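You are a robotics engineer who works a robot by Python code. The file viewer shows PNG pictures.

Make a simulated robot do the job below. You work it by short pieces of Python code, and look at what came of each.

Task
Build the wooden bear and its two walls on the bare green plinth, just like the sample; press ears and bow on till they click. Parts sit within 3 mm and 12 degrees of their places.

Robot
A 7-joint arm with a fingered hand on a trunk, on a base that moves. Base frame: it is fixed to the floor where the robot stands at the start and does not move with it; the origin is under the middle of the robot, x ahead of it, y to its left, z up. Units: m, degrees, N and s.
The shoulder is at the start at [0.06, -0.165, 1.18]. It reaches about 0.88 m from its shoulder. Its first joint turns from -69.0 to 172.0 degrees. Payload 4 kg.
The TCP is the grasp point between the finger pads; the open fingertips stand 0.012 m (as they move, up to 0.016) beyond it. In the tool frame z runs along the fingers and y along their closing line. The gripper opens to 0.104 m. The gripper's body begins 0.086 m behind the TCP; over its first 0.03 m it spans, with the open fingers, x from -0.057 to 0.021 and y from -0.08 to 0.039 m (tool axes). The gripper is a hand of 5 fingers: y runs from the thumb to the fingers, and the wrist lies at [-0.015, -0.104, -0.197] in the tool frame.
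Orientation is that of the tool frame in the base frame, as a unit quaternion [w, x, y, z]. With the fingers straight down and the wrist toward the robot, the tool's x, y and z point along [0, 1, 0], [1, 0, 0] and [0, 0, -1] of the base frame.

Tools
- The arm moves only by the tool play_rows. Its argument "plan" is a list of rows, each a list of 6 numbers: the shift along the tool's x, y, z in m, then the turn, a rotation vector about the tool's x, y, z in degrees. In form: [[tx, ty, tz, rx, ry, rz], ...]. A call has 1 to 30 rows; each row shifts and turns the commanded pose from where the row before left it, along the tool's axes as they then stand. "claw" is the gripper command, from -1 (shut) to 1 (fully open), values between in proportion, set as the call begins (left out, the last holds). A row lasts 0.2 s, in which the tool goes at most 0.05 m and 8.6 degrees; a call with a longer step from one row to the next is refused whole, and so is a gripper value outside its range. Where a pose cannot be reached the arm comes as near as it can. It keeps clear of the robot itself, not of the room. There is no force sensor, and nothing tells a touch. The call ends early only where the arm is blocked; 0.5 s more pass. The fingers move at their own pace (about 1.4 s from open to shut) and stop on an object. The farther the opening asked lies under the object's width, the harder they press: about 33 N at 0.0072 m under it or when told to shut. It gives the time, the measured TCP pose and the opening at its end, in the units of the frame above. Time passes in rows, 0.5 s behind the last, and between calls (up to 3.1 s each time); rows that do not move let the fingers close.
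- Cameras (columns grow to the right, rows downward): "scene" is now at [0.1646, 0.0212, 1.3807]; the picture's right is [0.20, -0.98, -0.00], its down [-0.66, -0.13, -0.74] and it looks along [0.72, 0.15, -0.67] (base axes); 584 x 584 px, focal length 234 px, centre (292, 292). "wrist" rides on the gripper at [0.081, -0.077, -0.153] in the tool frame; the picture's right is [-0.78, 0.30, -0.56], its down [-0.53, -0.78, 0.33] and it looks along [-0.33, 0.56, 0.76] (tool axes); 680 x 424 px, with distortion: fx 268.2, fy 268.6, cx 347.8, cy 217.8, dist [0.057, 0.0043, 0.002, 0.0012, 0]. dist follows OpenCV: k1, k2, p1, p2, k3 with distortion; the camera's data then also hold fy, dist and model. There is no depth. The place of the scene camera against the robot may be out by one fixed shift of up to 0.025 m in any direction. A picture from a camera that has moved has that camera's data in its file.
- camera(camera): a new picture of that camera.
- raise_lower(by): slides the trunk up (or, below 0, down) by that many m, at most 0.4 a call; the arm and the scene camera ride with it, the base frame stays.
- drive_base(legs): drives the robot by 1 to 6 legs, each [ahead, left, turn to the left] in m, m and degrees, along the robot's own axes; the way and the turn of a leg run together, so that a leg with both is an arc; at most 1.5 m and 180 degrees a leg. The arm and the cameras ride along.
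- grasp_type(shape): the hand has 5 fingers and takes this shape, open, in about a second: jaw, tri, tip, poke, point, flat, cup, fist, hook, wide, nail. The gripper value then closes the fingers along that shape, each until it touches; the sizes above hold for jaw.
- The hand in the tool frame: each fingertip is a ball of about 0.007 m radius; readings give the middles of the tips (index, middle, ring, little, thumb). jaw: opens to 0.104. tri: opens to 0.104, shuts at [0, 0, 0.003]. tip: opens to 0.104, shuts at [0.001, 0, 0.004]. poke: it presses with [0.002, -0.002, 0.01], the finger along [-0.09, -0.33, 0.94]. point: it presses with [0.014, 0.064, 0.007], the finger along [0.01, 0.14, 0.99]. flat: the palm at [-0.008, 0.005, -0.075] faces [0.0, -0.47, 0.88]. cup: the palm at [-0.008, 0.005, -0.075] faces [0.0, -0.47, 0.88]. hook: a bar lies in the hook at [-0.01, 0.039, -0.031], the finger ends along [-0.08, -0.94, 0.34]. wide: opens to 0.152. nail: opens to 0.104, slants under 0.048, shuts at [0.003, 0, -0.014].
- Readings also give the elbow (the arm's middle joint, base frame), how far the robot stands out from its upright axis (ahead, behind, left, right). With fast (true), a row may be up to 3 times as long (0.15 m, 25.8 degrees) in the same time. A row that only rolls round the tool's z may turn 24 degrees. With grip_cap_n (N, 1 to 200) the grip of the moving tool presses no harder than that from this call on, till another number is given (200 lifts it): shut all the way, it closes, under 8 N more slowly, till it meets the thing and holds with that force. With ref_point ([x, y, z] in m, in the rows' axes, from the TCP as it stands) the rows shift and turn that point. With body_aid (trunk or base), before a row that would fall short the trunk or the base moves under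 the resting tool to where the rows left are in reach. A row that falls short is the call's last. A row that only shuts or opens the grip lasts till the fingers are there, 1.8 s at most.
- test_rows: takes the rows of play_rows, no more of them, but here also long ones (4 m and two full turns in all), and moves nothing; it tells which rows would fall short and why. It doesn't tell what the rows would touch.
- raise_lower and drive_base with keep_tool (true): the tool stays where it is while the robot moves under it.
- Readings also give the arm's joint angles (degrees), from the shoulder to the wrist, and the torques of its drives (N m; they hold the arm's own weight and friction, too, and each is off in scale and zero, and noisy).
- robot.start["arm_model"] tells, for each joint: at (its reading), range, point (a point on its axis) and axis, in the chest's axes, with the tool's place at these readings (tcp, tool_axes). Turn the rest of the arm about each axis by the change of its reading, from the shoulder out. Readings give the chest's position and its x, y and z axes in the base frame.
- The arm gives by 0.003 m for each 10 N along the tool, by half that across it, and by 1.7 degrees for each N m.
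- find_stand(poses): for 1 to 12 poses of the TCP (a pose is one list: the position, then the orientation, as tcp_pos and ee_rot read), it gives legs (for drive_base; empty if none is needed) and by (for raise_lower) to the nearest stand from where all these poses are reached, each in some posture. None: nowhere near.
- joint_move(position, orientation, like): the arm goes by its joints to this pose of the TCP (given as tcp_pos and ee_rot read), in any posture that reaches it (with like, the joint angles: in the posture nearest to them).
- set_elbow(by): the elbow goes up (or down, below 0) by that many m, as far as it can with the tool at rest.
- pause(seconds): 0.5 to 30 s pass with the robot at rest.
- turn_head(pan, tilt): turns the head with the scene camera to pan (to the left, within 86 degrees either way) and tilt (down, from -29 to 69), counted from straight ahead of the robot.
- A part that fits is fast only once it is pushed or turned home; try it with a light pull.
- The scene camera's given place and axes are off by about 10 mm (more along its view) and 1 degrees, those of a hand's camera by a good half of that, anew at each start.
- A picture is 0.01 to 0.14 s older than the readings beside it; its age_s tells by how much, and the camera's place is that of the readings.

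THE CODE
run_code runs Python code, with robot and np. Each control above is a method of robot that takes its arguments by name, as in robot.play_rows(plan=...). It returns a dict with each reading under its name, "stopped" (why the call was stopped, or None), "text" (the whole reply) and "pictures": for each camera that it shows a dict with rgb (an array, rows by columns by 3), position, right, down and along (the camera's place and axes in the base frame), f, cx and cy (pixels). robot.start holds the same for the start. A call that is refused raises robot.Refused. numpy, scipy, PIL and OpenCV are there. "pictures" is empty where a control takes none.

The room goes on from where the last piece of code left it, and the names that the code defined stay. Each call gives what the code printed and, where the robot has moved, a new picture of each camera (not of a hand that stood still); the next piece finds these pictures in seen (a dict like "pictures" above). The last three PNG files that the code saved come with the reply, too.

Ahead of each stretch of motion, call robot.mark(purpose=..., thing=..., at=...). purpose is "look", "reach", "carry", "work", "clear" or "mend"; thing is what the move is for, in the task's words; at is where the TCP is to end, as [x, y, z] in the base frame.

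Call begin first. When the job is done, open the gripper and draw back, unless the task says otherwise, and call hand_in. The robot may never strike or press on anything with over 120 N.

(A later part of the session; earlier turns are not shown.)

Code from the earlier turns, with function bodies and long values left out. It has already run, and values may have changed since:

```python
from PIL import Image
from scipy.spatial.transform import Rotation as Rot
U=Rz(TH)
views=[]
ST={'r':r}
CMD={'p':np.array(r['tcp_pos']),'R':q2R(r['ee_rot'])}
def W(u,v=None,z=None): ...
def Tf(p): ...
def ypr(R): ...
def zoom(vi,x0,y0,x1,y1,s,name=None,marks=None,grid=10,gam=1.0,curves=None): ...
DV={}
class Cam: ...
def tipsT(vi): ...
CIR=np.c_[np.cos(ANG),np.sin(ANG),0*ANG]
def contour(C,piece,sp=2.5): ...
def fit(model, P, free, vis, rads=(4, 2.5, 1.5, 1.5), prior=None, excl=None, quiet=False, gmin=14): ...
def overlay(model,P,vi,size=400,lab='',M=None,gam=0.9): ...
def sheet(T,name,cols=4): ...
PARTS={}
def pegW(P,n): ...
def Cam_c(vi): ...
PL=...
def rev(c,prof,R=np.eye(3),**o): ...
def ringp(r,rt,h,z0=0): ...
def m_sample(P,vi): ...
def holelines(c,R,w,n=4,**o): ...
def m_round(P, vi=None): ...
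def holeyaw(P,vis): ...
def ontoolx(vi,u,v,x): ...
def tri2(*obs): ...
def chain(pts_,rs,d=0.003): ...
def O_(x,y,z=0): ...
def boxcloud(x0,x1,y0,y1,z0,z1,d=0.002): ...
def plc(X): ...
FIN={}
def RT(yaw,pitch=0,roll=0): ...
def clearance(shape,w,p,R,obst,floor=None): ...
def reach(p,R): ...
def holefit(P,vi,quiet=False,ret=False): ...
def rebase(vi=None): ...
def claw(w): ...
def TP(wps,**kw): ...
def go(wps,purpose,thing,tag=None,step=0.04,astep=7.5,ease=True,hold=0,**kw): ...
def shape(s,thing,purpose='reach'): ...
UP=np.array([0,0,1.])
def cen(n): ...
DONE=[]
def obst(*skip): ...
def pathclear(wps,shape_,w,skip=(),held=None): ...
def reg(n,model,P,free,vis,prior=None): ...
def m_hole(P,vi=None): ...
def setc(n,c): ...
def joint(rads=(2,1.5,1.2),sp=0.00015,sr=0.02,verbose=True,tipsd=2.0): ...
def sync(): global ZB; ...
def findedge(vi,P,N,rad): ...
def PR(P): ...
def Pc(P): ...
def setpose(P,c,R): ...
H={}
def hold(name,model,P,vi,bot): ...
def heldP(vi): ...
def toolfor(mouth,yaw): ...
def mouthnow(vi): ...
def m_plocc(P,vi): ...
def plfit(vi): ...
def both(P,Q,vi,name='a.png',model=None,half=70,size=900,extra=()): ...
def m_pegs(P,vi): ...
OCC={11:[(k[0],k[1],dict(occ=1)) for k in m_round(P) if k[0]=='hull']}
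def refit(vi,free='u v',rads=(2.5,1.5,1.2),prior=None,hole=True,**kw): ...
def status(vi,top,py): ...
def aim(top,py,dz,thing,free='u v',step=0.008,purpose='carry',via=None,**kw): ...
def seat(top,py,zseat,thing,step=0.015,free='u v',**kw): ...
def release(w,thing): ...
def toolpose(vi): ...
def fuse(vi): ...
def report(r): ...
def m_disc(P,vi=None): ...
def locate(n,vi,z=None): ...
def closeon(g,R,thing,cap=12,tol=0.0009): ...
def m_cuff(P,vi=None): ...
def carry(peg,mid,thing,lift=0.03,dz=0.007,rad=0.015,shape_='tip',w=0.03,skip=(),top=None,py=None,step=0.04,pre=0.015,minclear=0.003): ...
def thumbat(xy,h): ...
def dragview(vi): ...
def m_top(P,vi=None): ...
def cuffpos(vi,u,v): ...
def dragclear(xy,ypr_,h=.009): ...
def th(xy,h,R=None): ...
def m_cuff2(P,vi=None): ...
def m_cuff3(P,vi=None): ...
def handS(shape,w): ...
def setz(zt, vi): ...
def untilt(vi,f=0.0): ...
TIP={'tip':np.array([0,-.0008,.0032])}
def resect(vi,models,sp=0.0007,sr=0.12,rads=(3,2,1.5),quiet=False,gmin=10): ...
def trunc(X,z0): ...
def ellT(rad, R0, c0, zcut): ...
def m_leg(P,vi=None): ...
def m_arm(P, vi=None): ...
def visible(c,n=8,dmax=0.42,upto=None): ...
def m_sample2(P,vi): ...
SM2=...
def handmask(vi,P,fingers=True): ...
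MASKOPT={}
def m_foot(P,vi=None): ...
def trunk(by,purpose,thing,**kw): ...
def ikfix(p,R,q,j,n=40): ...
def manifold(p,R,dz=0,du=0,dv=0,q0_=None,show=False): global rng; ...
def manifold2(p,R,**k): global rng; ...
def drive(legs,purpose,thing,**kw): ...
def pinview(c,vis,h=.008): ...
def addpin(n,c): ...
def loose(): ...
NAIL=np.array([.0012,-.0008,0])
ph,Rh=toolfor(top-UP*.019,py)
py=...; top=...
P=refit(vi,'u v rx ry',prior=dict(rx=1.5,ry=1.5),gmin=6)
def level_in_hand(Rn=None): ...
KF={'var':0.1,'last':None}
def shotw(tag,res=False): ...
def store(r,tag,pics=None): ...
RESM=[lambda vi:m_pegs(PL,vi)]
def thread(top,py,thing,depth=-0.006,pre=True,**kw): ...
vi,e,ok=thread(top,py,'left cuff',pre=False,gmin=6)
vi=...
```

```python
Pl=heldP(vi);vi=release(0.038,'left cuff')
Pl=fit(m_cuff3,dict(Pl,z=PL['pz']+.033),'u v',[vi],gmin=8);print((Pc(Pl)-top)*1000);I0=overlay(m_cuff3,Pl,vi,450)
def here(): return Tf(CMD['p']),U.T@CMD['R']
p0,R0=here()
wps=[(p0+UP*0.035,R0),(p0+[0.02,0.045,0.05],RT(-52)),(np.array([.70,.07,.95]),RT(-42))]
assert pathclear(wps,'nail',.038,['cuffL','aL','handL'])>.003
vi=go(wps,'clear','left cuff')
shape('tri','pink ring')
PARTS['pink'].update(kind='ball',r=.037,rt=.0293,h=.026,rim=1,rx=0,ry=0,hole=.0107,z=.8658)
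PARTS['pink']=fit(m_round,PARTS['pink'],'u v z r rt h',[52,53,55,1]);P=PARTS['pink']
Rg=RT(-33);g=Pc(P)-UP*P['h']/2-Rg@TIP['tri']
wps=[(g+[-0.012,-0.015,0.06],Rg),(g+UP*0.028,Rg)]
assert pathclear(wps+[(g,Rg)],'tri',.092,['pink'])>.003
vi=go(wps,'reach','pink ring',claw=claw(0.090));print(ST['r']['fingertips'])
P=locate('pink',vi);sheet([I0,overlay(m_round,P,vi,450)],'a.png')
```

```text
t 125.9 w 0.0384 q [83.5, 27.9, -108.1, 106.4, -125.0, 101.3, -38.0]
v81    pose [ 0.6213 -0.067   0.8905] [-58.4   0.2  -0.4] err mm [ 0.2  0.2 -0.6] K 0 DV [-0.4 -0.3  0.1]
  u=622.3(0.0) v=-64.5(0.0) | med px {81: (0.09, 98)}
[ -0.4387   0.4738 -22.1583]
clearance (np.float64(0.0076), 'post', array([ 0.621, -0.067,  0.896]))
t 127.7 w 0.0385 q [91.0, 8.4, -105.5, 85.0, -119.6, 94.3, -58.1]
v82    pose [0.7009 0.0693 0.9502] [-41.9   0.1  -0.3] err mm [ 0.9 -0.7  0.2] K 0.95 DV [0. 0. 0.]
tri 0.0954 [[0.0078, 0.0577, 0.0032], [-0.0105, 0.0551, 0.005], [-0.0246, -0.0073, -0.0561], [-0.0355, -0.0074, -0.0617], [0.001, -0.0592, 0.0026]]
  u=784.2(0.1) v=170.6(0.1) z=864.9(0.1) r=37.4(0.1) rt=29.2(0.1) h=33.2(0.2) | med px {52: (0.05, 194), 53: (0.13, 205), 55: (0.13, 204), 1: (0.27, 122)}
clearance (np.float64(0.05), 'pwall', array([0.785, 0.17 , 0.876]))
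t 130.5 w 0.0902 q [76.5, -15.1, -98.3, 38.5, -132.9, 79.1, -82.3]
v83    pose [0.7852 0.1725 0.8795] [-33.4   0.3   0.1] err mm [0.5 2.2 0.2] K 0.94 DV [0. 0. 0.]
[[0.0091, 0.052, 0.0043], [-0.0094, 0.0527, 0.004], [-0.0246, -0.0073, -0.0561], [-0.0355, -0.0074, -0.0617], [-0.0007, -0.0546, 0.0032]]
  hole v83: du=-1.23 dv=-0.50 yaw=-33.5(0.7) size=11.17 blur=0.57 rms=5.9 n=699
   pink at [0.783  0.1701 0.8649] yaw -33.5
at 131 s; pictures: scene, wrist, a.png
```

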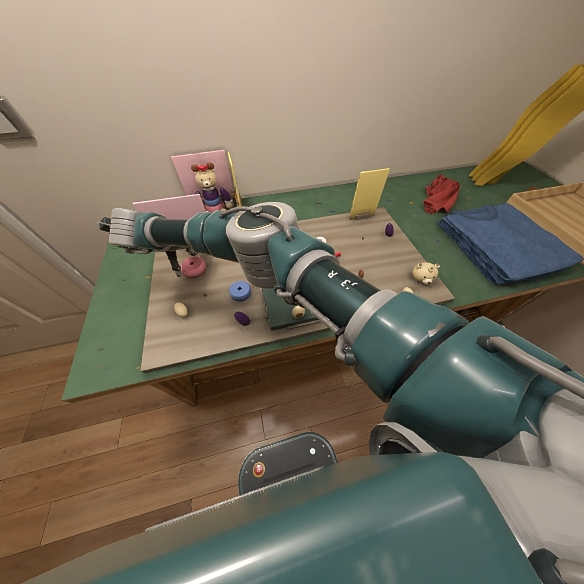

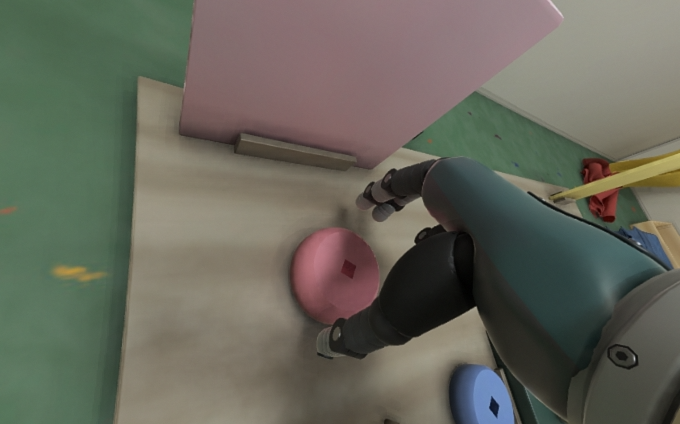

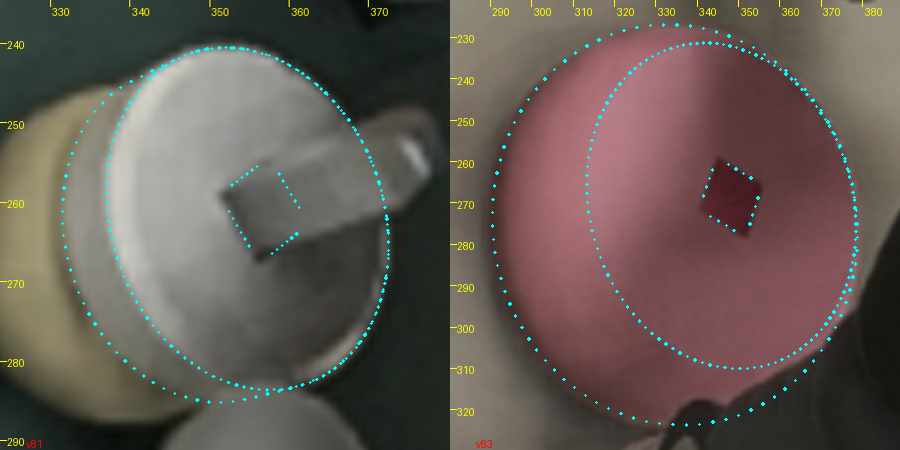

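```python
def m_dome(P,vi=None):
    c=Pc(P);R=PR(P);z=np.linspace(-P['h'],0,27);r=P['r']*np.sqrt(np.clip(1-((z+P['zc'])/P['c'])**2,1e-4,1))
    pc=[rev(c,list(zip(r,z)),R)]+holelines(c,R,P['hole'],n=6)
    if P.get('rim'): pc.append(('loop',(CIR*r[-1])@R.T+c,dict(top=1,w=0.7)))
    return pc
P=dict(PARTS['pink'],kind='dome',h=.026,zc=.015,c=.024)
P=fit(m_dome,P,'u v z r zc c h',[52,53,55,1,83,73],prior=dict(h=.001));PARTS['pink']=P
B=dict(PARTS['blue'],kind='dome',h=.024,zc=.012,c=.026,r=.030,rim=1,rx=0,ry=0,hole=.0107)
B=fit(m_dome,B,'u v z r zc c h yaw',[46,49,58,60,80,1],prior=dict(h=.001));PARTS['blue']=B
Cc_=dict(PARTS['chest'],rx=0,ry=0,hole=.0107);Cc_=fit(m_dome,Cc_,'u v z r zc c h',[16,21,23,25,11,76],prior=dict(h=.001));PARTS['chest']=Cc_
sheet([overlay(m_dome,P,53,430),overlay(m_dome,B,49,430),overlay(m_dome,Cc_,23,430)],'a.png')
```

```text
u=782.7(0.1) v=171.0(0.0) z=866.7(0.1) r=37.3(0.1) zc=18.7(0.1) c=29.7(0.2) h=30.9(0.5) | med px {52: (0.15, 214), 53: (0.29, 220), 55: (0.14, 213), 1: (0.16, 130), 83: (0.17, 113), 73: (0.76, 133)}
  u=655.4(0.0) v=44.7(0.0) z=864.1(0.0) r=29.4(0.2) zc=32.0(3.3) c=79.6(5.9) h=24.4(0.2) yaw=34.5(0.9) | med px {46: (0.27, 209), 49: (0.27, 209), 58: (0.32, 216), 60: (0.18, 218), 80: (0.2, 234), 1: (0.15, 196)}
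  u=861.0(0.0) v=-158.5(0.0) z=872.9(0.1) r=29.4(0.0) zc=24.7(0.2) c=28.7(0.2) h=32.4(0.2) | med px {16: (0.16, 109), 21: (0.37, 109), 23: (0.69, 109), 25: (0.21, 88), 11: (0.19, 85), 76: (0.15, 89)}
at 131 s; pictures: a.png
```

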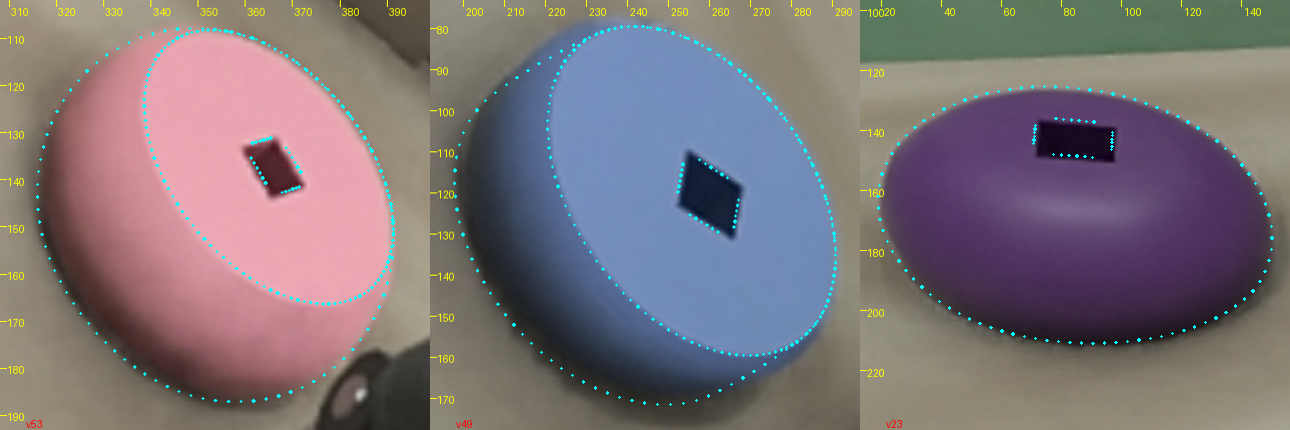

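```python
P=dict(PARTS['pink'],h=.0263,z=.866)
P=fit(m_dome,P,'u v r zc c',[52,53,55,1,83],rads=(1.5,1.2));PARTS['pink']=P
Ps=dict(P,u=SM2['su'],v=SM2['sv'],z=SM2['sz']+.0263,rim=0)
C=Cam(4);X=m_dome(Ps)[0];i0,i1,f,N,_=contour(C,X,2)
I=zoom(4,190,125,260,185,12,marks=[(C(X[1][i0]),'cyan')],gam=.7).resize((650,557))
B=dict(PARTS['blue'],r=.030,zc=.012,c=.026,h=.0243);B=fit(m_dome,B,'u v r zc c',[46,49,58,60,80],rads=(1.5,1.2),prior=dict(c=.003));PARTS['blue']=B
sheet([overlay(m_dome,P,53,650,gam=.55),overlay(m_dome,P,1,650,gam=.55),I.resize((650,650)),overlay(m_dome,B,49,650,gam=.6)],'a.png',2)
```

```text
u=783.0(0.0) v=170.9(0.0) r=37.7(0.1) zc=20.2(0.3) c=31.8(0.4) | med px {52: (0.06, 210), 53: (0.25, 218), 55: (0.19, 206), 1: (0.22, 128), 83: (0.11, 107)}
  u=655.3(0.0) v=44.7(0.0) r=30.8(0.0) zc=12.3(0.2) c=25.3(0.3) | med px {46: (0.25, 205), 49: (0.27, 199), 58: (0.28, 202), 60: (0.15, 206), 80: (0.16, 219)}
at 131 s; pictures: a.png
```

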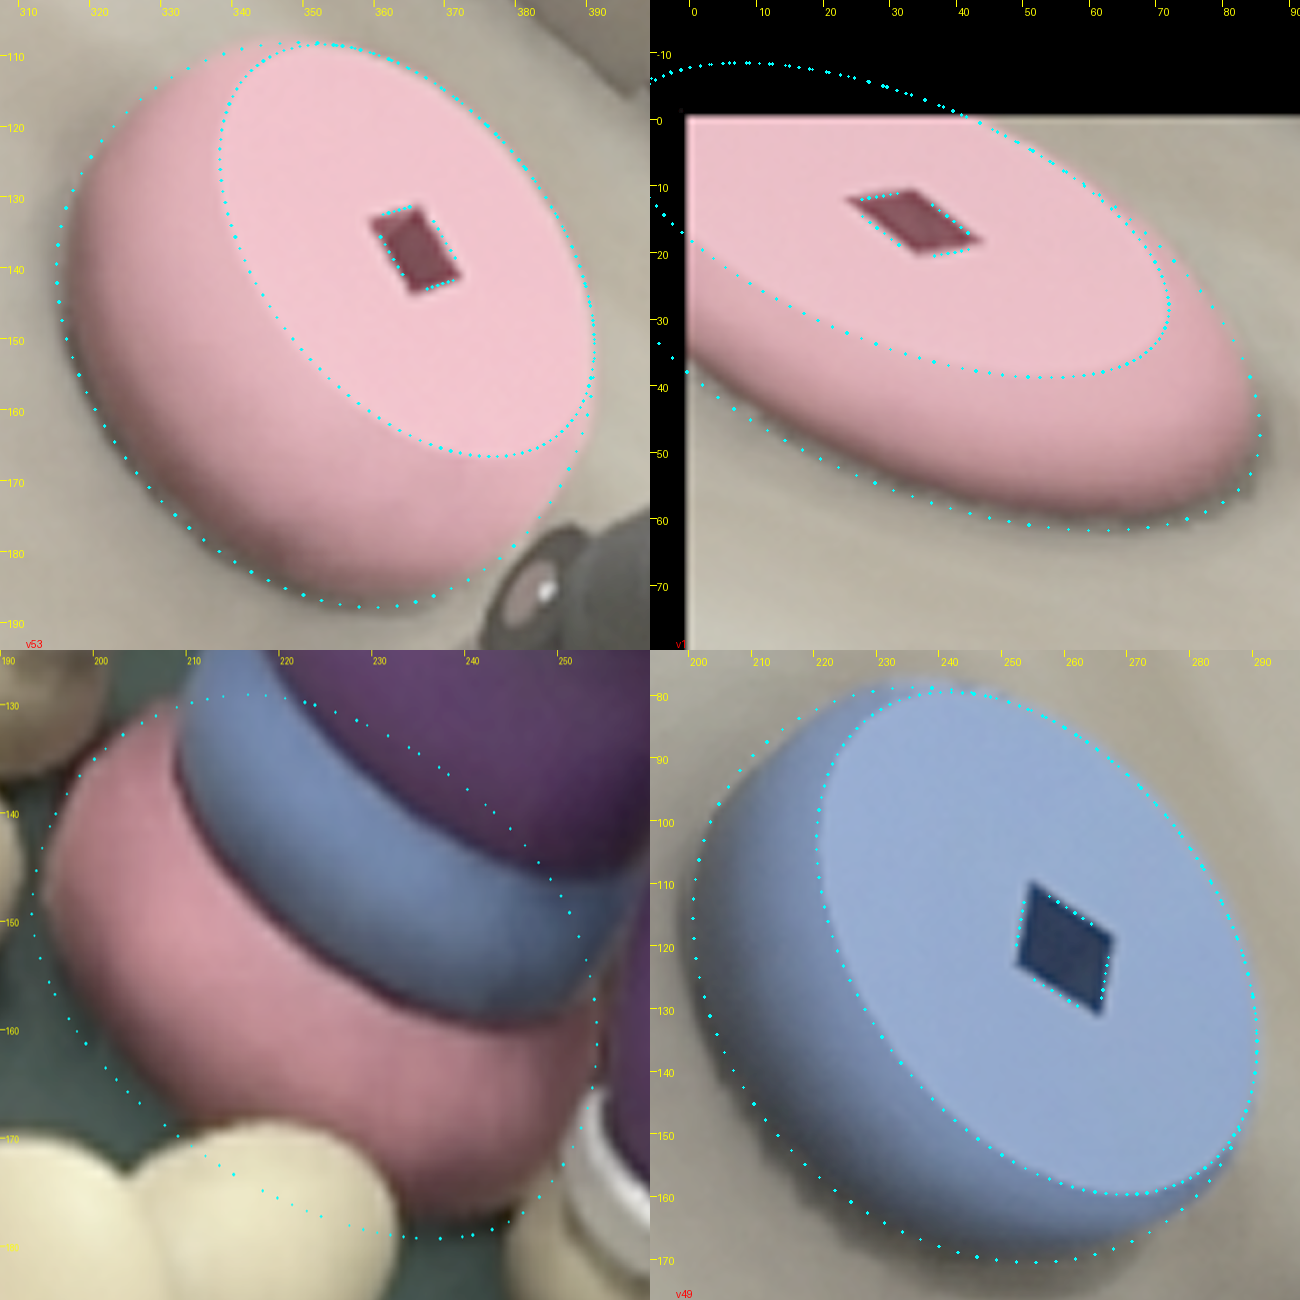

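```python
PARTS['pink'].update(r=.0371,zc=.013,c=.0213,h=.026,z=.8658);PARTS['blue'].update(r=.0305,zc=.012,c=.0255,h=.024,z=.8638)
def m_ring(P,vi=None):
    pc=m_dome(P);c=Pc(P);R=PR(P)
    # only the lit upper part of the outline
    return [(pc[0][0],pc[0][1],dict(top=1,keep=lambda X,p,C:((X-c)@R[:,2])>-P['zc']-0.002))]+pc[1:]
P=locate('pink',83);Rg=RT(-33.3);g=Pc(P)-UP*.013-Rg@TIP['tri']
vi=go([(g+UP*.015,Rg),(g,Rg)],'reach','pink ring',step=0.012)
P=locate('pink',vi)
vi=closeon(g,Rg,'pink ring',cap=12,tol=0.0015)
P=locate('pink',vi);hold('pink',m_ring,P,vi,[0,0,-.026]);P=refit(vi,'u v rx ry',prior=dict(rx=1,ry=1),gmin=6);overlay(m_ring,P,vi,600,M=fit.M,gam=.7).save('a.png')
```

```text
hole v83: du=-0.18 dv=-0.15 yaw=-33.4(0.7) size=11.15 blur=0.60 rms=5.7 n=709
   pink at [0.7829 0.1707 0.8658] yaw -33.4
t 131.8 w 0.0902 q [74.3, -15.2, -99.4, 37.1, -133.3, 76.8, -82.4]
v84    pose [0.7817 0.1687 0.8558] [-32.9  -0.2  -0.1] err mm [-1.5 -1.8 -0. ] K 0.55 DV [0. 0. 0.]
  hole v84: du=-0.41 dv=-0.75 yaw=-33.6(0.8) size=11.06 blur=0.70 rms=7.9 n=818
   pink at [0.7824 0.17   0.8658] yaw -33.6
   corr mm 1.3
t 133.1 w 0.0678 q [74.3, -15.1, -99.4, 37.1, -133.3, 76.8, -82.4]
[0.0088, 0.0412, 0.004] [-0.0089, 0.0397, 0.0039] [0.0001, -0.0433, 0.0026]
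v85    pose [0.7818 0.1683 0.8558] [-32.9  -0.2  -0.1] err mm [-0.6 -1.1  0. ] K 0 DV [0. 0. 0.]
  hole v85: du=0.36 dv=-0.46 yaw=-33.7(0.8) size=11.15 blur=0.64 rms=7.5 n=822
   pink at [0.7828 0.1695 0.8658] yaw -33.7
   in hand: origin [  1.5   0.1 -10. ] mouth [ 1.5  0.2 16. ]
  u=782.7(0.1) v=169.5(0.1) rx=0.5(0.2) ry=0.8(0.3) | med px {85: (0.09, 125)}
  hole v85: du=0.04 dv=-0.06 yaw=-34.0(0.7) size=11.19 blur=0.62 rms=7.5 n=805
   slip mm [-0.07  0.05  0.  ] deg [np.float64(0.5), np.float64(0.8), np.float64(-0.3)]
   in hand: origin [  1.5   0.1 -10. ] mouth [ 1.5 -0.3 16. ]
at 133 s; pictures: scene, wrist, a.png
```

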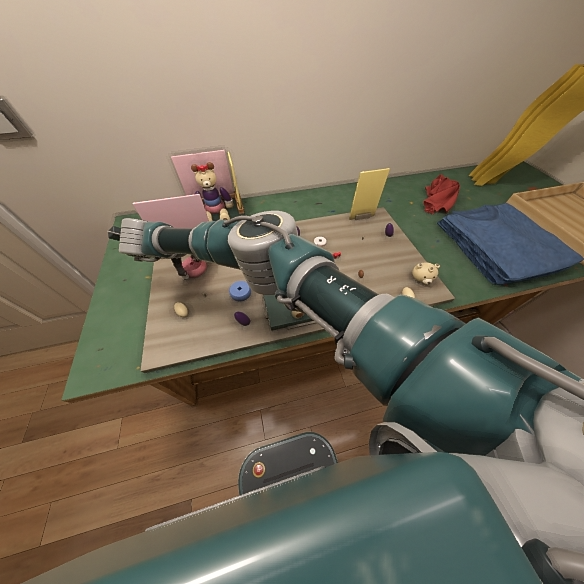

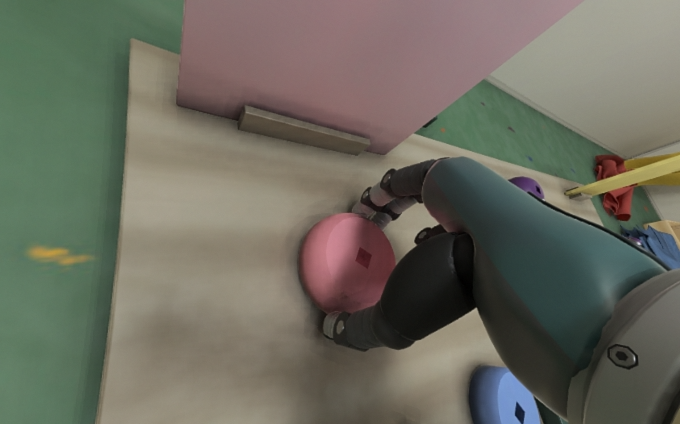

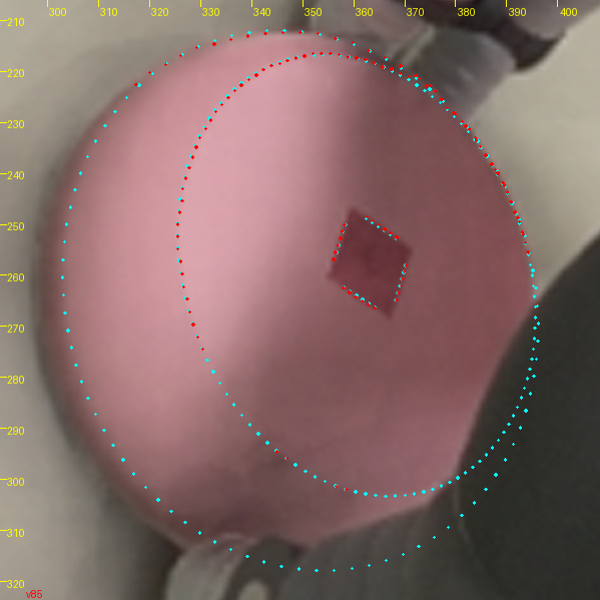

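```python
PARTS['pink'].update(zc=.016,c=.026);H['P'].update(zc=.016,c=.026);untilt(vi,.5)
p0,R0=here();c0=H['c'].copy()
vi=go([(p0+UP*0.025,R0)],'carry','pink ring',step=0.015);print(ST['r']['fingertips'][:2],ST['r']['fingertips'][4])
P=refit(vi,'u v z rx ry',prior=dict(z=.001,rx=2,ry=2),gmin=6);overlay(m_ring,P,vi,600,M=fit.M,gam=.7).save('b.png')
if np.linalg.norm(H['c']-c0)<0.0016:
    vi,top,py=carry('post',[(0.74,0.09,0.97),(0.655,-0.07,1.02)],'pink ring',lift=0.02,dz=0.007,shape_='tri',w=.07,rad=.037)
    P=refit(vi,'u v z rx ry',prior=dict(z=.0005,rx=2,ry=2),gmin=6);e=status(vi,top,py);both(P,PL,vi,half=85)
```

```text
t 134.2 w 0.0632 q [76.9, -13.5, -98.5, 41.2, -132.2, 79.6, -82.1]
v86    pose [0.7836 0.1676 0.8804] [-33.   -0.2  -0.1] err mm [ 1.2 -1.9 -0.4] K 0.46 DV [0. 0. 0.]
[[0.0093, 0.0405, 0.0045], [-0.0088, 0.0378, 0.0032]] [-0.0002, -0.0389, 0.0029]
  u=783.7(0.4) v=173.4(0.6) z=889.4(1.1) rx=-0.4(1.2) ry=-4.7(0.6) | med px {86: (0.2, 74)}
  hole v86: du=0.30 dv=2.75 yaw=-38.8(0.5) size=11.23 blur=0.43 rms=8.7 n=865
   slip mm [-0.85  4.66 -1.05] deg [np.float64(-0.6), np.float64(-5.0), np.float64(-4.8)]
   in hand: origin [ 4.9 -3.2 -8.9] mouth [ 6.  -1.2 17. ]
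at 134 s; pictures: scene, wrist, b.png
```

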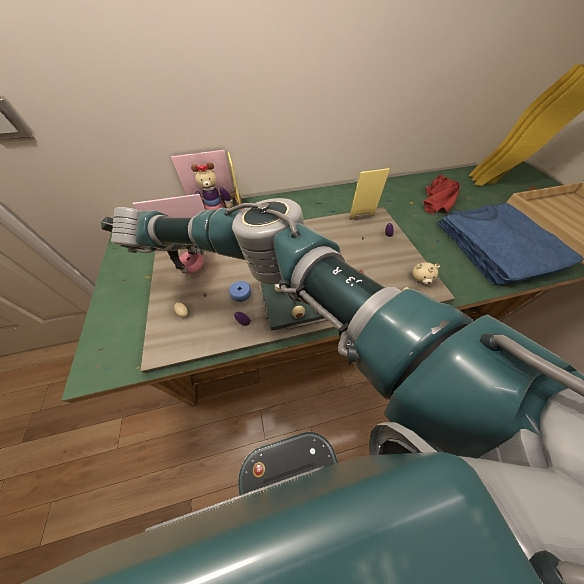

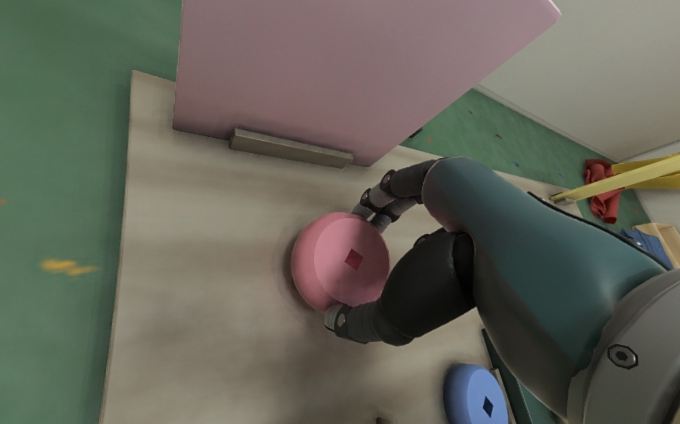

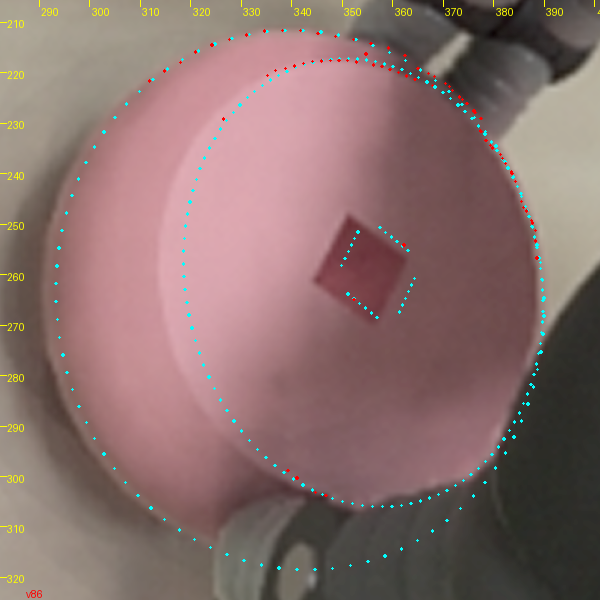

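```python
vi=shotw('pink check');print(robot.camera(camera='wrist')['taken'])
def m_rim(P,vi=None): return m_dome(P)[1:]
P0=heldP(vi);c=Cam(vi).onz(353.8,258.6,P0['z']);best=None
for rx in(-15,-8,0):
    Q_=fit(m_ring,dict(P0,u=c[0],v=c[1],rx=rx,ry=-5,yaw=-38),'u v z rx ry yaw',[vi],rads=(4,2.5,1.5),prior=dict(z=.003,rx=10,ry=10),gmin=5)
p,R=toolpose(vi);print('top in tool',R.T@(Pc(Q_)-p)*1000,'axis in tool',R.T@PR(Q_)[:,2])
sheet([overlay(m_ring,Q_,vi,650,M=fit.M,gam=.8),overlay(m_ring,Q_,86,650,gam=.8)],'a.png')
```

```text
v87    pose [0.7836 0.1676 0.8804] [-33.   -0.2  -0.1] err mm [ 0.6 -1.  -0.2] K 0 DV [0. 0. 0.]

  u=784.9(0.1) v=173.0(0.3) z=885.0(0.5) rx=-7.0(0.4) ry=-5.7(0.4) yaw=-38.3(1.7) | med px {87: (0.08, 146)}
  u=784.9(0.1) v=173.1(0.3) z=885.1(0.4) rx=-6.9(0.3) ry=-5.6(0.4) yaw=-38.3(1.7) | med px {87: (0.09, 150)}
  u=785.0(0.1) v=172.9(0.3) z=884.8(0.5) rx=-7.1(0.4) ry=-5.8(0.4) yaw=-38.2(1.7) | med px {87: (0.07, 144)}
top in tool [ 5.1759 -1.7395 -4.3818] axis in tool [ 0.0456 -0.1548 -0.9869]
at 134 s; pictures: a.png
```

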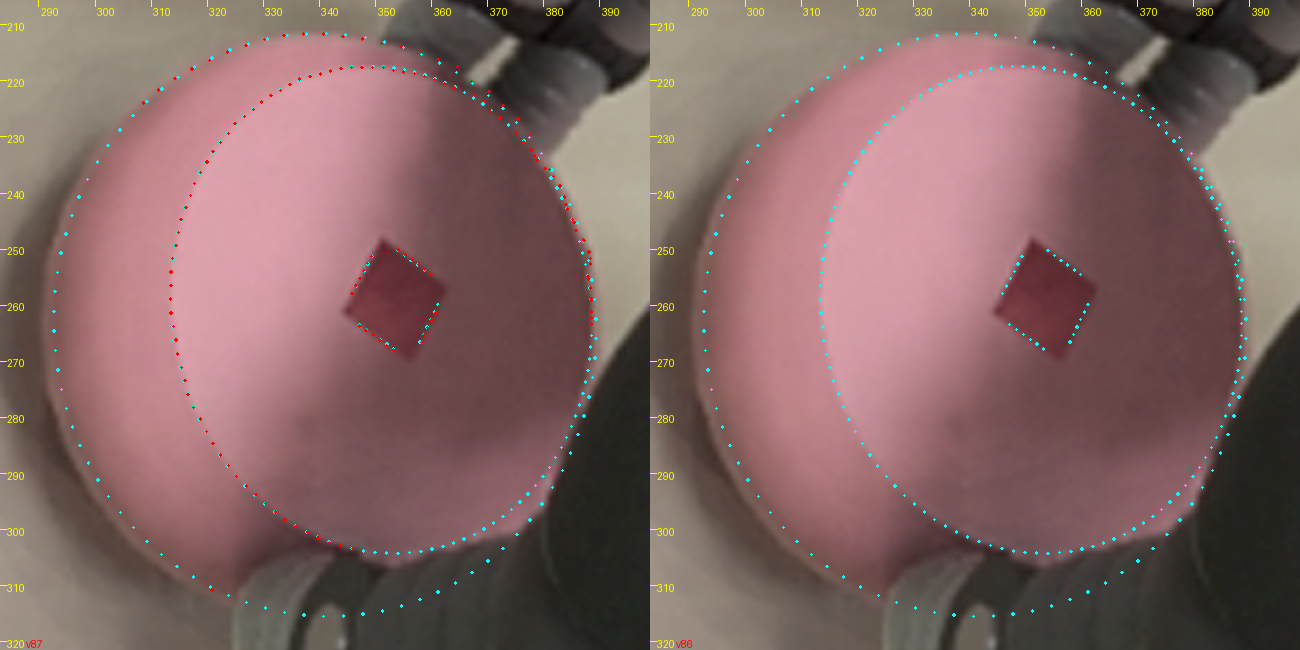

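```python
Q2=fit(m_dome,dict(Q_,zc=.019,c=.03),'u v z rx ry r zc c',[87],rads=(3,2,1.5),prior=dict(z=.0005,rx=.5,ry=.5),gmin=5)
overlay(m_dome,Q2,87,700,M=fit.M,gam=.8).save('a.png')
```

```text
u=784.9(0.1) v=173.2(0.5) z=885.2(0.7) rx=-7.3(0.3) ry=-5.8(0.3) r=37.6(0.2) zc=19.0(0.4) c=30.2(0.7) | med px {87: (0.07, 177)}
at 134 s; pictures: a.png
```

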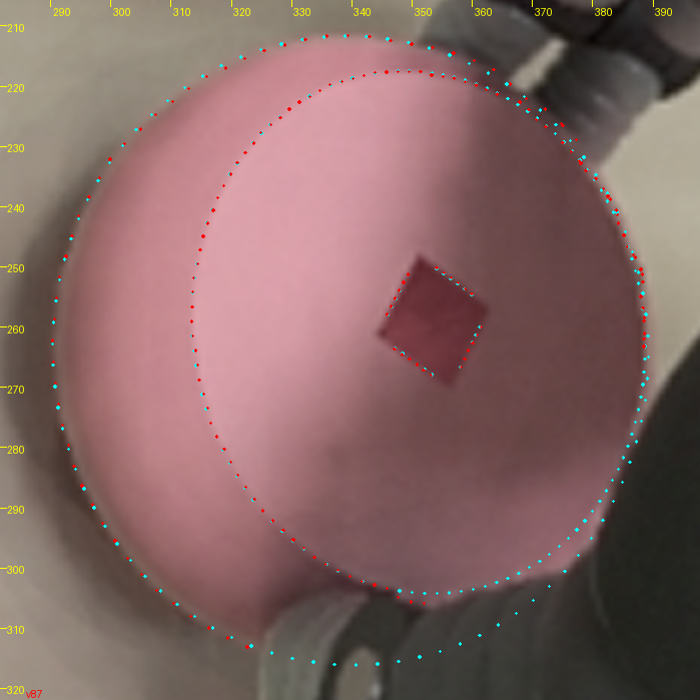

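```python
vs=[6,83,85,87,8,10,54]
sheet([zoom(v,305,270,395,375,4.8,gam=.5,marks=[(Cam(v)(tipsT(v)[4]),'red')]) for v in vs],'a.png')
for v in vs: print(v,views[v]['r']['fingertips'][4])
```

```text
6 [0.0003, -0.0595, 0.0016]
83 [-0.0007, -0.0546, 0.0032]
85 [0.0001, -0.0433, 0.0026]
87 [-0.0002, -0.0389, 0.0029]
8 [-0.0003, -0.0313, 0.0017]
10 [-0.0003, -0.0229, 0.0027]
54 [-0.0008, -0.016, 0.0033]
at 134 s; pictures: a.png
```

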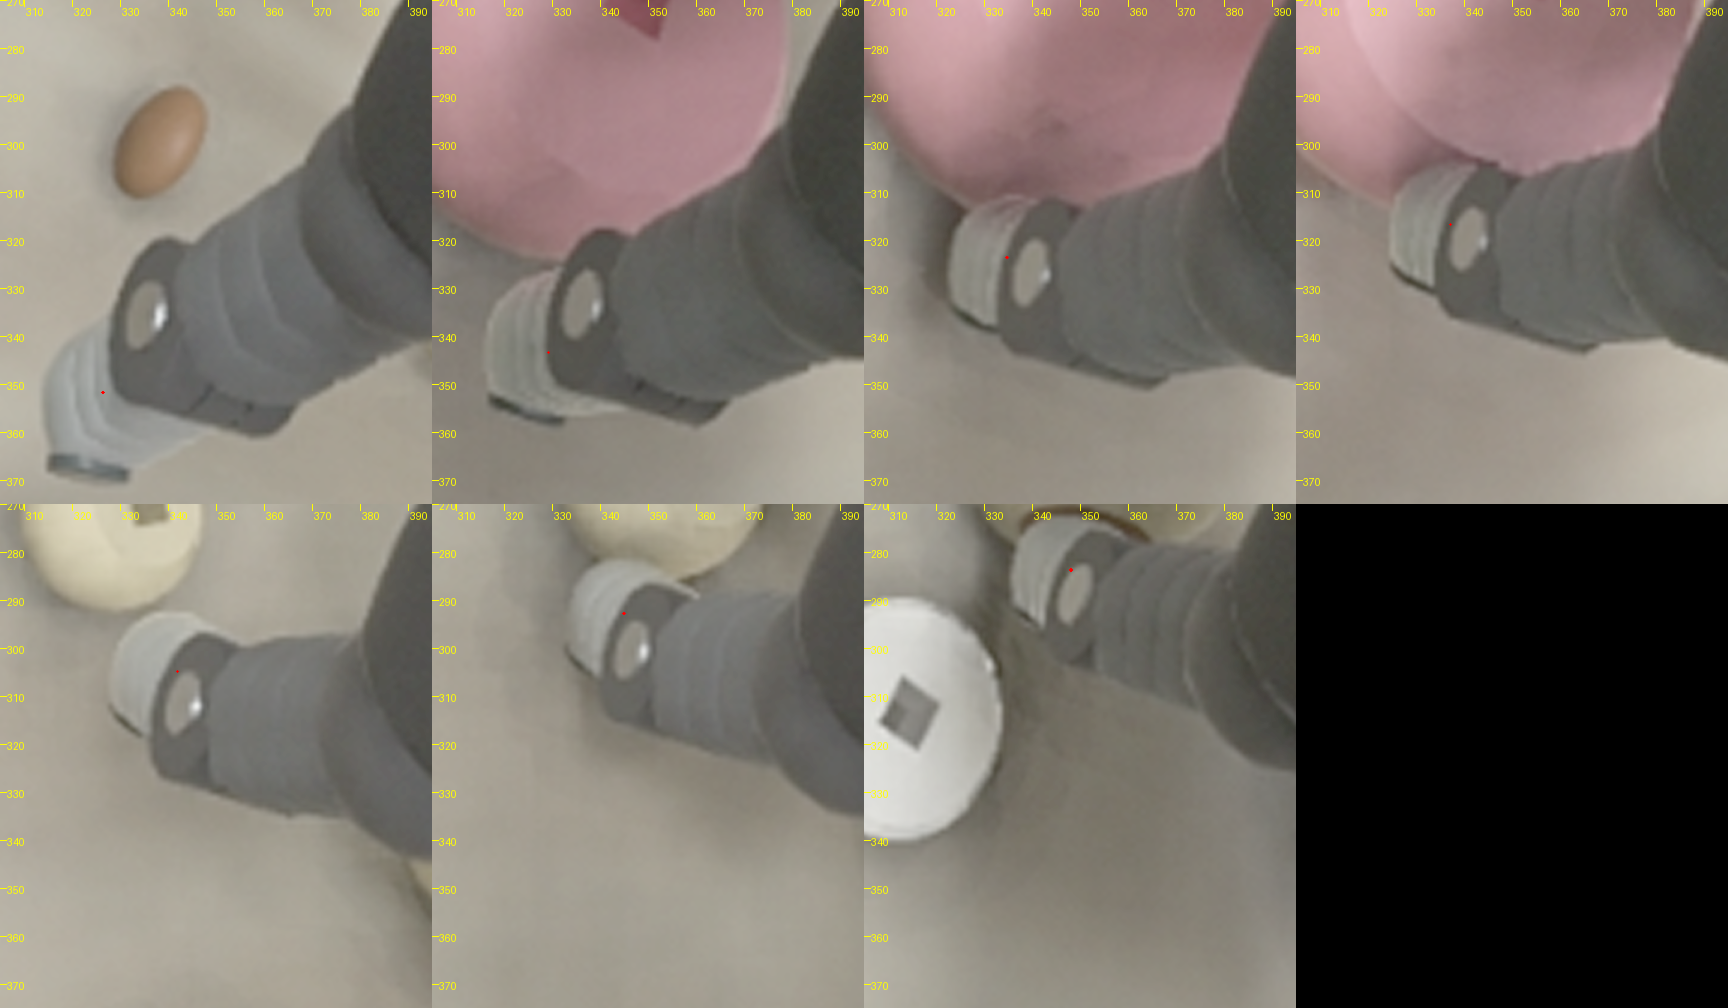

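```python
for v,(a,b) in zip(vs,[(335.3,335.5),(336.5,333),(339.8,326.5),(340.8,319.5),(343,311),(345.7,300.2),(348.6,288.3)]):
    t4=np.array(views[v]['r']['fingertips'][4])
    for x in(.009,.0105):
        q=ontoolx(v,a,b,x);d=t4[1:]-q[1:];print(v,t4[1],x,q[1:],'len',round(np.linalg.norm(d)*1000,1),'inward lean',round(np.degrees(np.arctan2(d[0],d[1])),1),end=' | ')
    print()
```

```text
6 -0.0595 0.009 [-0.0539 -0.0181] len 20.5 inward lean -15.9 | 6 -0.0595 0.0105 [-0.0545 -0.0207] len 22.9 inward lean -12.7 | 
83 -0.0546 0.009 [-0.0526 -0.0185] len 21.8 inward lean -5.2 | 83 -0.0546 0.0105 [-0.0532 -0.0212] len 24.4 inward lean -3.2 | 
85 -0.0433 0.009 [-0.0493 -0.0199] len 23.3 inward lean 14.9 | 85 -0.0433 0.0105 [-0.05   -0.0225] len 26.0 inward lean 14.9 | 
87 -0.0389 0.009 [-0.0455 -0.0187] len 22.6 inward lean 17.0 | 87 -0.0389 0.0105 [-0.0463 -0.0213] len 25.3 inward lean 16.9 | 
8 -0.0313 0.009 [-0.0408 -0.0183] len 22.1 inward lean 25.4 | 8 -0.0313 0.0105 [-0.0416 -0.0209] len 24.9 inward lean 24.6 | 
10 -0.0229 0.009 [-0.0345 -0.0176] len 23.4 inward lean 29.7 | 10 -0.0229 0.0105 [-0.0354 -0.0202] len 26.1 inward lean 28.6 | 
54 -0.016 0.009 [-0.027  -0.0167] len 22.8 inward lean 28.9 | 54 -0.016 0.0105 [-0.0281 -0.0194] len 25.7 inward lean 28.2 |
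at 134 s; pictures: none, as the robot has not moved
```

```python
p0,R0=here()
vi=go([(p0-UP*0.0175,R0)],'mend','pink ring',step=0.009)
robot.mark(purpose='mend',thing='pink ring',at=[float(x) for x in CMD['p']]);r=robot.play_rows(plan=[[0.]*6],claw=claw(0.090));ST['r']=r;report(r);H.clear();vi=shotw('pink down')
PARTS['pink'].update(u=.785,v=.172,z=.8658,rx=0,ry=0,yaw=-38)
P=fit(m_ring,PARTS['pink'],'u v',[vi],rads=(6,4,2),gmin=6);PARTS['pink']=P;P=locate('pink',vi);overlay(m_ring,P,vi,600).save('a.png')
```

```text
t 135.1 w 0.0623 q [75.3, -14.7, -99.3, 38.3, -132.6, 77.5, -82.4]
v88    pose [0.7826 0.1681 0.8648] [-33.   -0.3  -0.1] err mm [-0.3 -0.5  1.6] K 0.38 DV [0. 0. 0.]
t 136.7 w 0.0915 q [75.2, -14.5, -99.4, 38.6, -132.7, 77.6, -82.1]
v89    pose [0.7817 0.1686 0.8627] [-33.   -0.2  -0.1] err mm [-1.1  0.2 -1.1] K 0 DV [0. 0. 0.]
  u=785.5(0.1) v=172.3(0.1) | med px {89: (0.08, 156)}
  hole v89: du=-0.74 dv=-3.62 yaw=-37.0(1.8) size=15.18 blur=3.34 rms=8.4 n=786
   pink at [0.7847 0.1687 0.8658] yaw -37.0
at 137 s; pictures: scene, wrist, a.png
```

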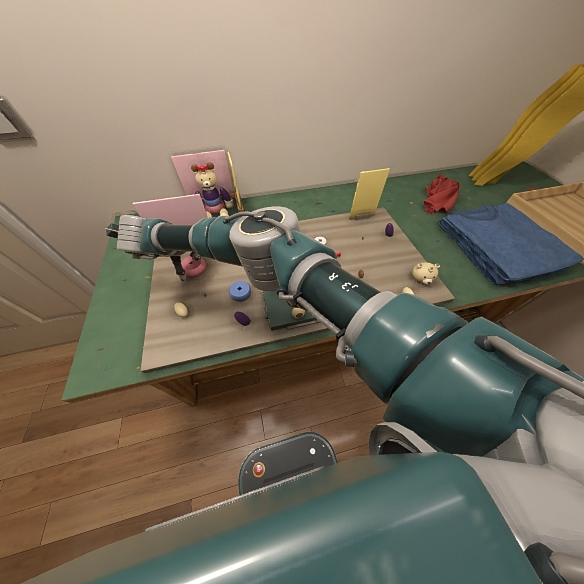

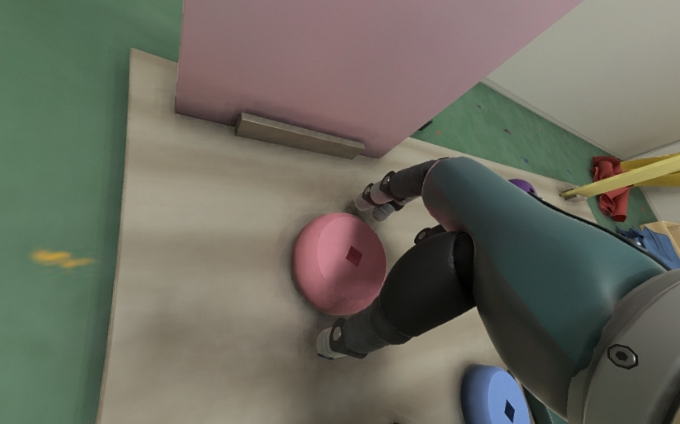

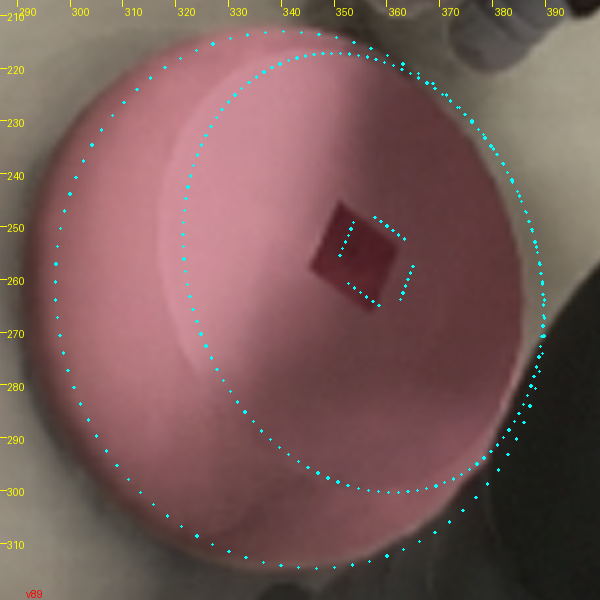

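```python
import inspect
print(PARTS)
print(PL, here())
```

```text
{'legL': {'u': 0.6337665264356339, 'v': 0.20604269386458574, 'z': 0.8508, 'a': 0.0254, 'b': 0.0137, 'c': 0.0156, 'yaw': 28.329932730593907, 'rx': 0, 'ry': 0, 'zb': 0.011}, 'legR': {'u': 0.5220702097193564, 'v': -0.40862056329658425, 'z': 0.8508, 'a': 0.0254, 'b': 0.0137, 'c': 0.0156, 'yaw': -8.742828727516118, 'rx': 0, 'ry': 0, 'zb': 0.011}, 'footL': {'u': 0.6722291609064361, 'v': 0.1433912887259169, 'z': 0.8578, 'a': 0.011, 'b': 0.0168, 'c': 0.0242, 'yaw': -1.4193595837484252, 'rx': 0, 'ry': 0, 'zb': 0.018, 'sa': 0.003, 'sb': 0.009402618570955647, 'sc': 0.011230811919953695, 'sx': 0.0095, 'sz': 0.00012056438303228942}, 'footR': {'u': 0.7766354053329301, 'v': -0.38772783878915656, 'z': 0.8578, 'a': 0.011, 'b': 0.0168, 'c': 0.0242, 'yaw': 0.5550415035780062, 'rx': 0, 'ry': 0, 'zb': 0.018, 'sa': 0.003, 'sb': 0.009402618570955647, 'sc': 0.011230811919953695, 'sx': 0.0095, 'sz': 0.00012056438303228942}, 'armL': {'u': 0.5616008252948321, 'v': 0.04947881691573363, 'z': 0.857, 'a': 0.0141, 'b': 0.0133, 'c': 0.0347, 'yaw': 3.8358647336193976, 'rx': 0, 'ry': 0, 'tilt': 20.2, 'zb': 0.0172}, 'armR': {'u': 0.7759385389609986, 'v': -0.48305208188425613, 'z': 0.857, 'a': 0.0141, 'b': 0.0133, 'c': 0.0347, 'yaw': -1.1570694434969784, 'rx': 0, 'ry': 0, 'tilt': 20.2, 'zb': 0.0172}, 'earL': {'u': 0.8526948615926617, 'v': -0.08028863717185442, 'z': 0.8498439732845205, 'a': 0.007028044478487125, 'b': 0.012739585682830599, 'c': 0.012447359321965638, 'yaw': -9.311922632250814, 'rx': 0}, 'earR': {'u': 0.6284702446983413, 'v': -0.3127564241509461, 'z': 0.8496071890894402, 'a': 0.006986387425081143, 'b': 0.012793535285899285, 'c': 0.012585987751636692, 'yaw': 81.41416602252986, 'rx': 0}, 'pink': {'u': np.float64(0.7847350138477387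), 'v': np.float64(0.16866746812540942), 'z': 0.8658, 'yaw': np.float64(-36.97279663414756), 'kind': 'dome', 'r': 0.0371, 'rt': 0.029216775182660026, 'h': 0.026, 'hole': 0.0107, 'rim': 1, 'rx': 0, 'ry': 0, 'zc': 0.016, 'c': 0.026}, 'blue': {'u': 0.6553484835645937, 'v': 0.044663396160433654, 'z': 0.8638, 'yaw': 34.52287198363049, 'kind': 'dome', 'r': 0.0305, 'rt': 0.026662495764465343, 'h': 0.024, 'hole': 0.0107, 'zc': 0.012, 'c': 0.0255, 'rim': 1, 'rx': 0, 'ry': 0}, 'chest': {'u': 0.8610356193097028, 'v': -0.15847500857957691, 'z': 0.872870283928127, 'yaw': -22.06386468448283, 'kind': 'dome', 'r': 0.029436666544585408, 'zc': 0.024709845120632644, 'c': 0.028653822527387324, 'h': 0.032445741820186905, 'hole': 0.0107, 'rx': 0, 'ry': 0}, 'collar': {'u': 0.7977421314046137, 'v': -0.24136326353134457, 'z': 0.8498761101940101, 'yaw': -21.03000968413067, 'kind': 'disc', 'r': 0.0207586352333662, 'h': 0.0005133078351837951, 'hole': 0.010779698329056014}, 'cuffL': {'u': np.float64(0.6334068728220628), 'v': np.float64(0.15528150389206344), 'z': 0.849, 'yaw': np.float64(-10.146750444666615), 'kind': 'disc', 'r': 0.015, 'h': 0.01, 'hole': 0.0068, 'ct': 0.0017, 'cb': 0.001, 'rx': 0, 'ry': 0}, 'cuffR': {'u': np.float64(0.5907994301264502), 'v': np.float64(-0.13106582753278087), 'z': 0.8716329828349486, 'yaw': np.float64(20.485739949736953), 'kind': 'disc', 'r': 0.015, 'h': 0.01, 'hole': 0.006781776579974165, 'ct': 0.0017, 'cb': 0.001, 'rx': 0, 'ry': 0}, 'handL': {'u': np.float64(0.830739629943492), 'v': np.float64(-0.0076177621196539674), 'z': 0.863, 'yaw': np.float64(-35.22403389543915), 'kind': 'ball', 'r': 0.01541713370174907, 'rt': 0.01015470941279357, 'h': 0.022729399580373486, 'hole': 0.006815218306353678, 'rx': 0, 'ry': 0}, 'handR': {'u': 0.6299136131046612, 'v': -0.40669806666178826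, 'z': 0.863, 'yaw': 8.212565068938726, 'kind': 'ball', 'r': 0.0155, 'rt': 0.01, 'h': 0.0228, 'hole': 0.00685}, 'head': {'u': 0.5784615564048218, 'v': -0.4923567174382545, 'z': 0.8602277704714958, 'a': 0.028, 'b': 0.0335, 'c': 0.029, 'yaw': 0}}
{'pu': 0.6301691673910897, 'pv': -0.12117995953381464, 'pz': 0.8616329828349486, 'pyaw': -0.6616304201067645, 'xf': -0.11291942733770217, 'xb': 0.07, 'yl': 0.1045765151947918, 'yr': -0.10356569447305035, 'hs': 0.018, 'sx0': 0.048654407338987515, 'sx1': 0.066, 'sy0': -0.0895, 'sy1': 0.0985, 'tx0': -0.0592253743309862, 'tx1': 0.047, 'ty0': -0.102, 'ty1': -0.08675129883176996, 'hp': 0.11712598332705881, 'wp': 0.00995722477595533, 'chp': 0.0029541859474088838, 'ctp': 0.0010689968453385574, 'w': 0.005865753775825283, 'ch': 0.003, 'ct': 0.0011362582323423793, 'ax': -0.008077089157525197, 'ay': 0.05609241686263088, 'ayaw': 0, 'ha': 0.05515832594219694, 'lx': -0.060089611004913106, 'ly': 0.030106078620323752, 'lyaw': 0, 'hl': 0.0145, 'fx': -0.09928706930749681, 'fy': 0.030115024682583626, 'fyaw': 0, 'hf': 0.0175} (array([0.7828, 0.1684, 0.8637]), array([[ 0.5446,  0.8387, -0.0036],
       [ 0.8387, -0.5446,  0.0007],
       [-0.0014, -0.0034, -1.    ]]))
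at 137 s; pictures: none, as the robot has not moved
```

```python
print(TIP, NAIL)
P=dict(PARTS['pink'],u=0.7855,v=0.1723,yaw=-37.5)
P=fit(m_ring,P,'u v yaw',[89],rads=(2.5,1.5,1.2))
PARTS['pink']=P
overlay(m_ring,P,89,size=700,M=fit.M).save('a.png')
Image.fromarray(views[89]['p']['rgb']).save('b.png')
print(ST['r']['fingertips'],ST['r']['width'])
```

```text
{'tip': array([ 0.    , -0.0008,  0.0032]), 'tri': array([ 0.    , -0.0005,  0.003 ])} [ 0.0012 -0.0008  0.    ]
  u=785.5(0.1) v=172.3(0.1) yaw=-37.5(1.9) | med px {89: (0.1, 106)}
[[0.0083, 0.0514, 0.0045], [-0.0091, 0.0541, 0.0033], [-0.0253, -0.007, -0.0542], [-0.0362, -0.0084, -0.0626], [-0.0004, -0.054, 0.0035]] 0.0915
at 137 s; pictures: a.png, b.png
```

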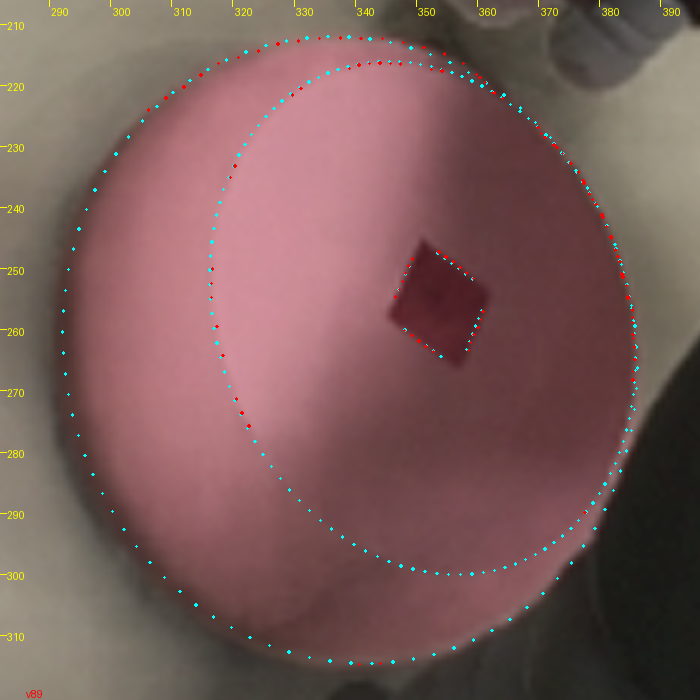

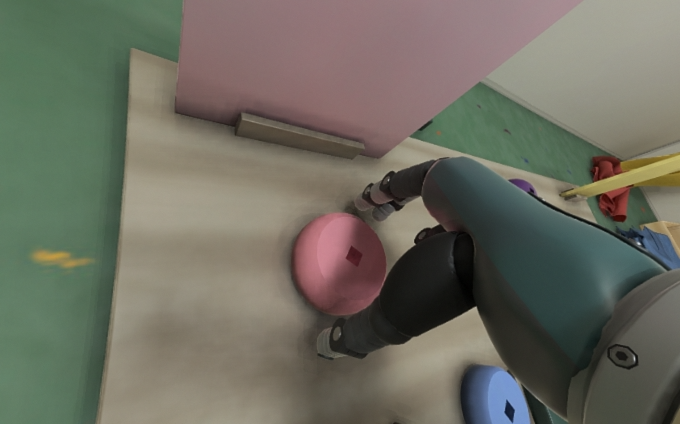

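```python
R=RT(-33);c=Pc(PARTS['pink'])
g=np.array([c[0],c[1],0.8520])-R@np.array([-0.0004,-0.0005,0])
vi=go([(g,R)],'mend','pink ring',step=0.007,ease=False)
P=fit(m_ring,PARTS['pink'],'u v yaw',[vi],rads=(2.5,1.5,1.2))
p,Rr=toolpose(vi);print('ring in tool mm',(Rr.T@(Pc(P)-p)*1000).round(1));print(tipsT(vi) if 1 else 0)
overlay(m_ring,P,vi,size=600,M=fit.M).save('a.png')
```

```text
t 137.5 w 0.0916 q [73.7, -17.1, -100.0, 33.2, -133.2, 75.1, -83.3]
v90    pose [0.786  0.1726 0.8514] [-32.9   0.2  -0. ] err mm [-0.1  0.2 -0.6] K 0.33 DV [0. 0. 0.]
  u=786.4(0.1) v=171.2(0.1) yaw=-38.0(2.9) | med px {90: (0.08, 74)}
ring in tool mm [ -1.    1.1 -14.4]
[[0.8337 0.1516 0.847 ]
 [0.8265 0.1356 0.8483]
 [0.7663 0.1552 0.9056]
 [0.7602 0.1463 0.9132]
 [0.7405 0.2015 0.8477]]
at 138 s; pictures: scene, wrist, a.png
```

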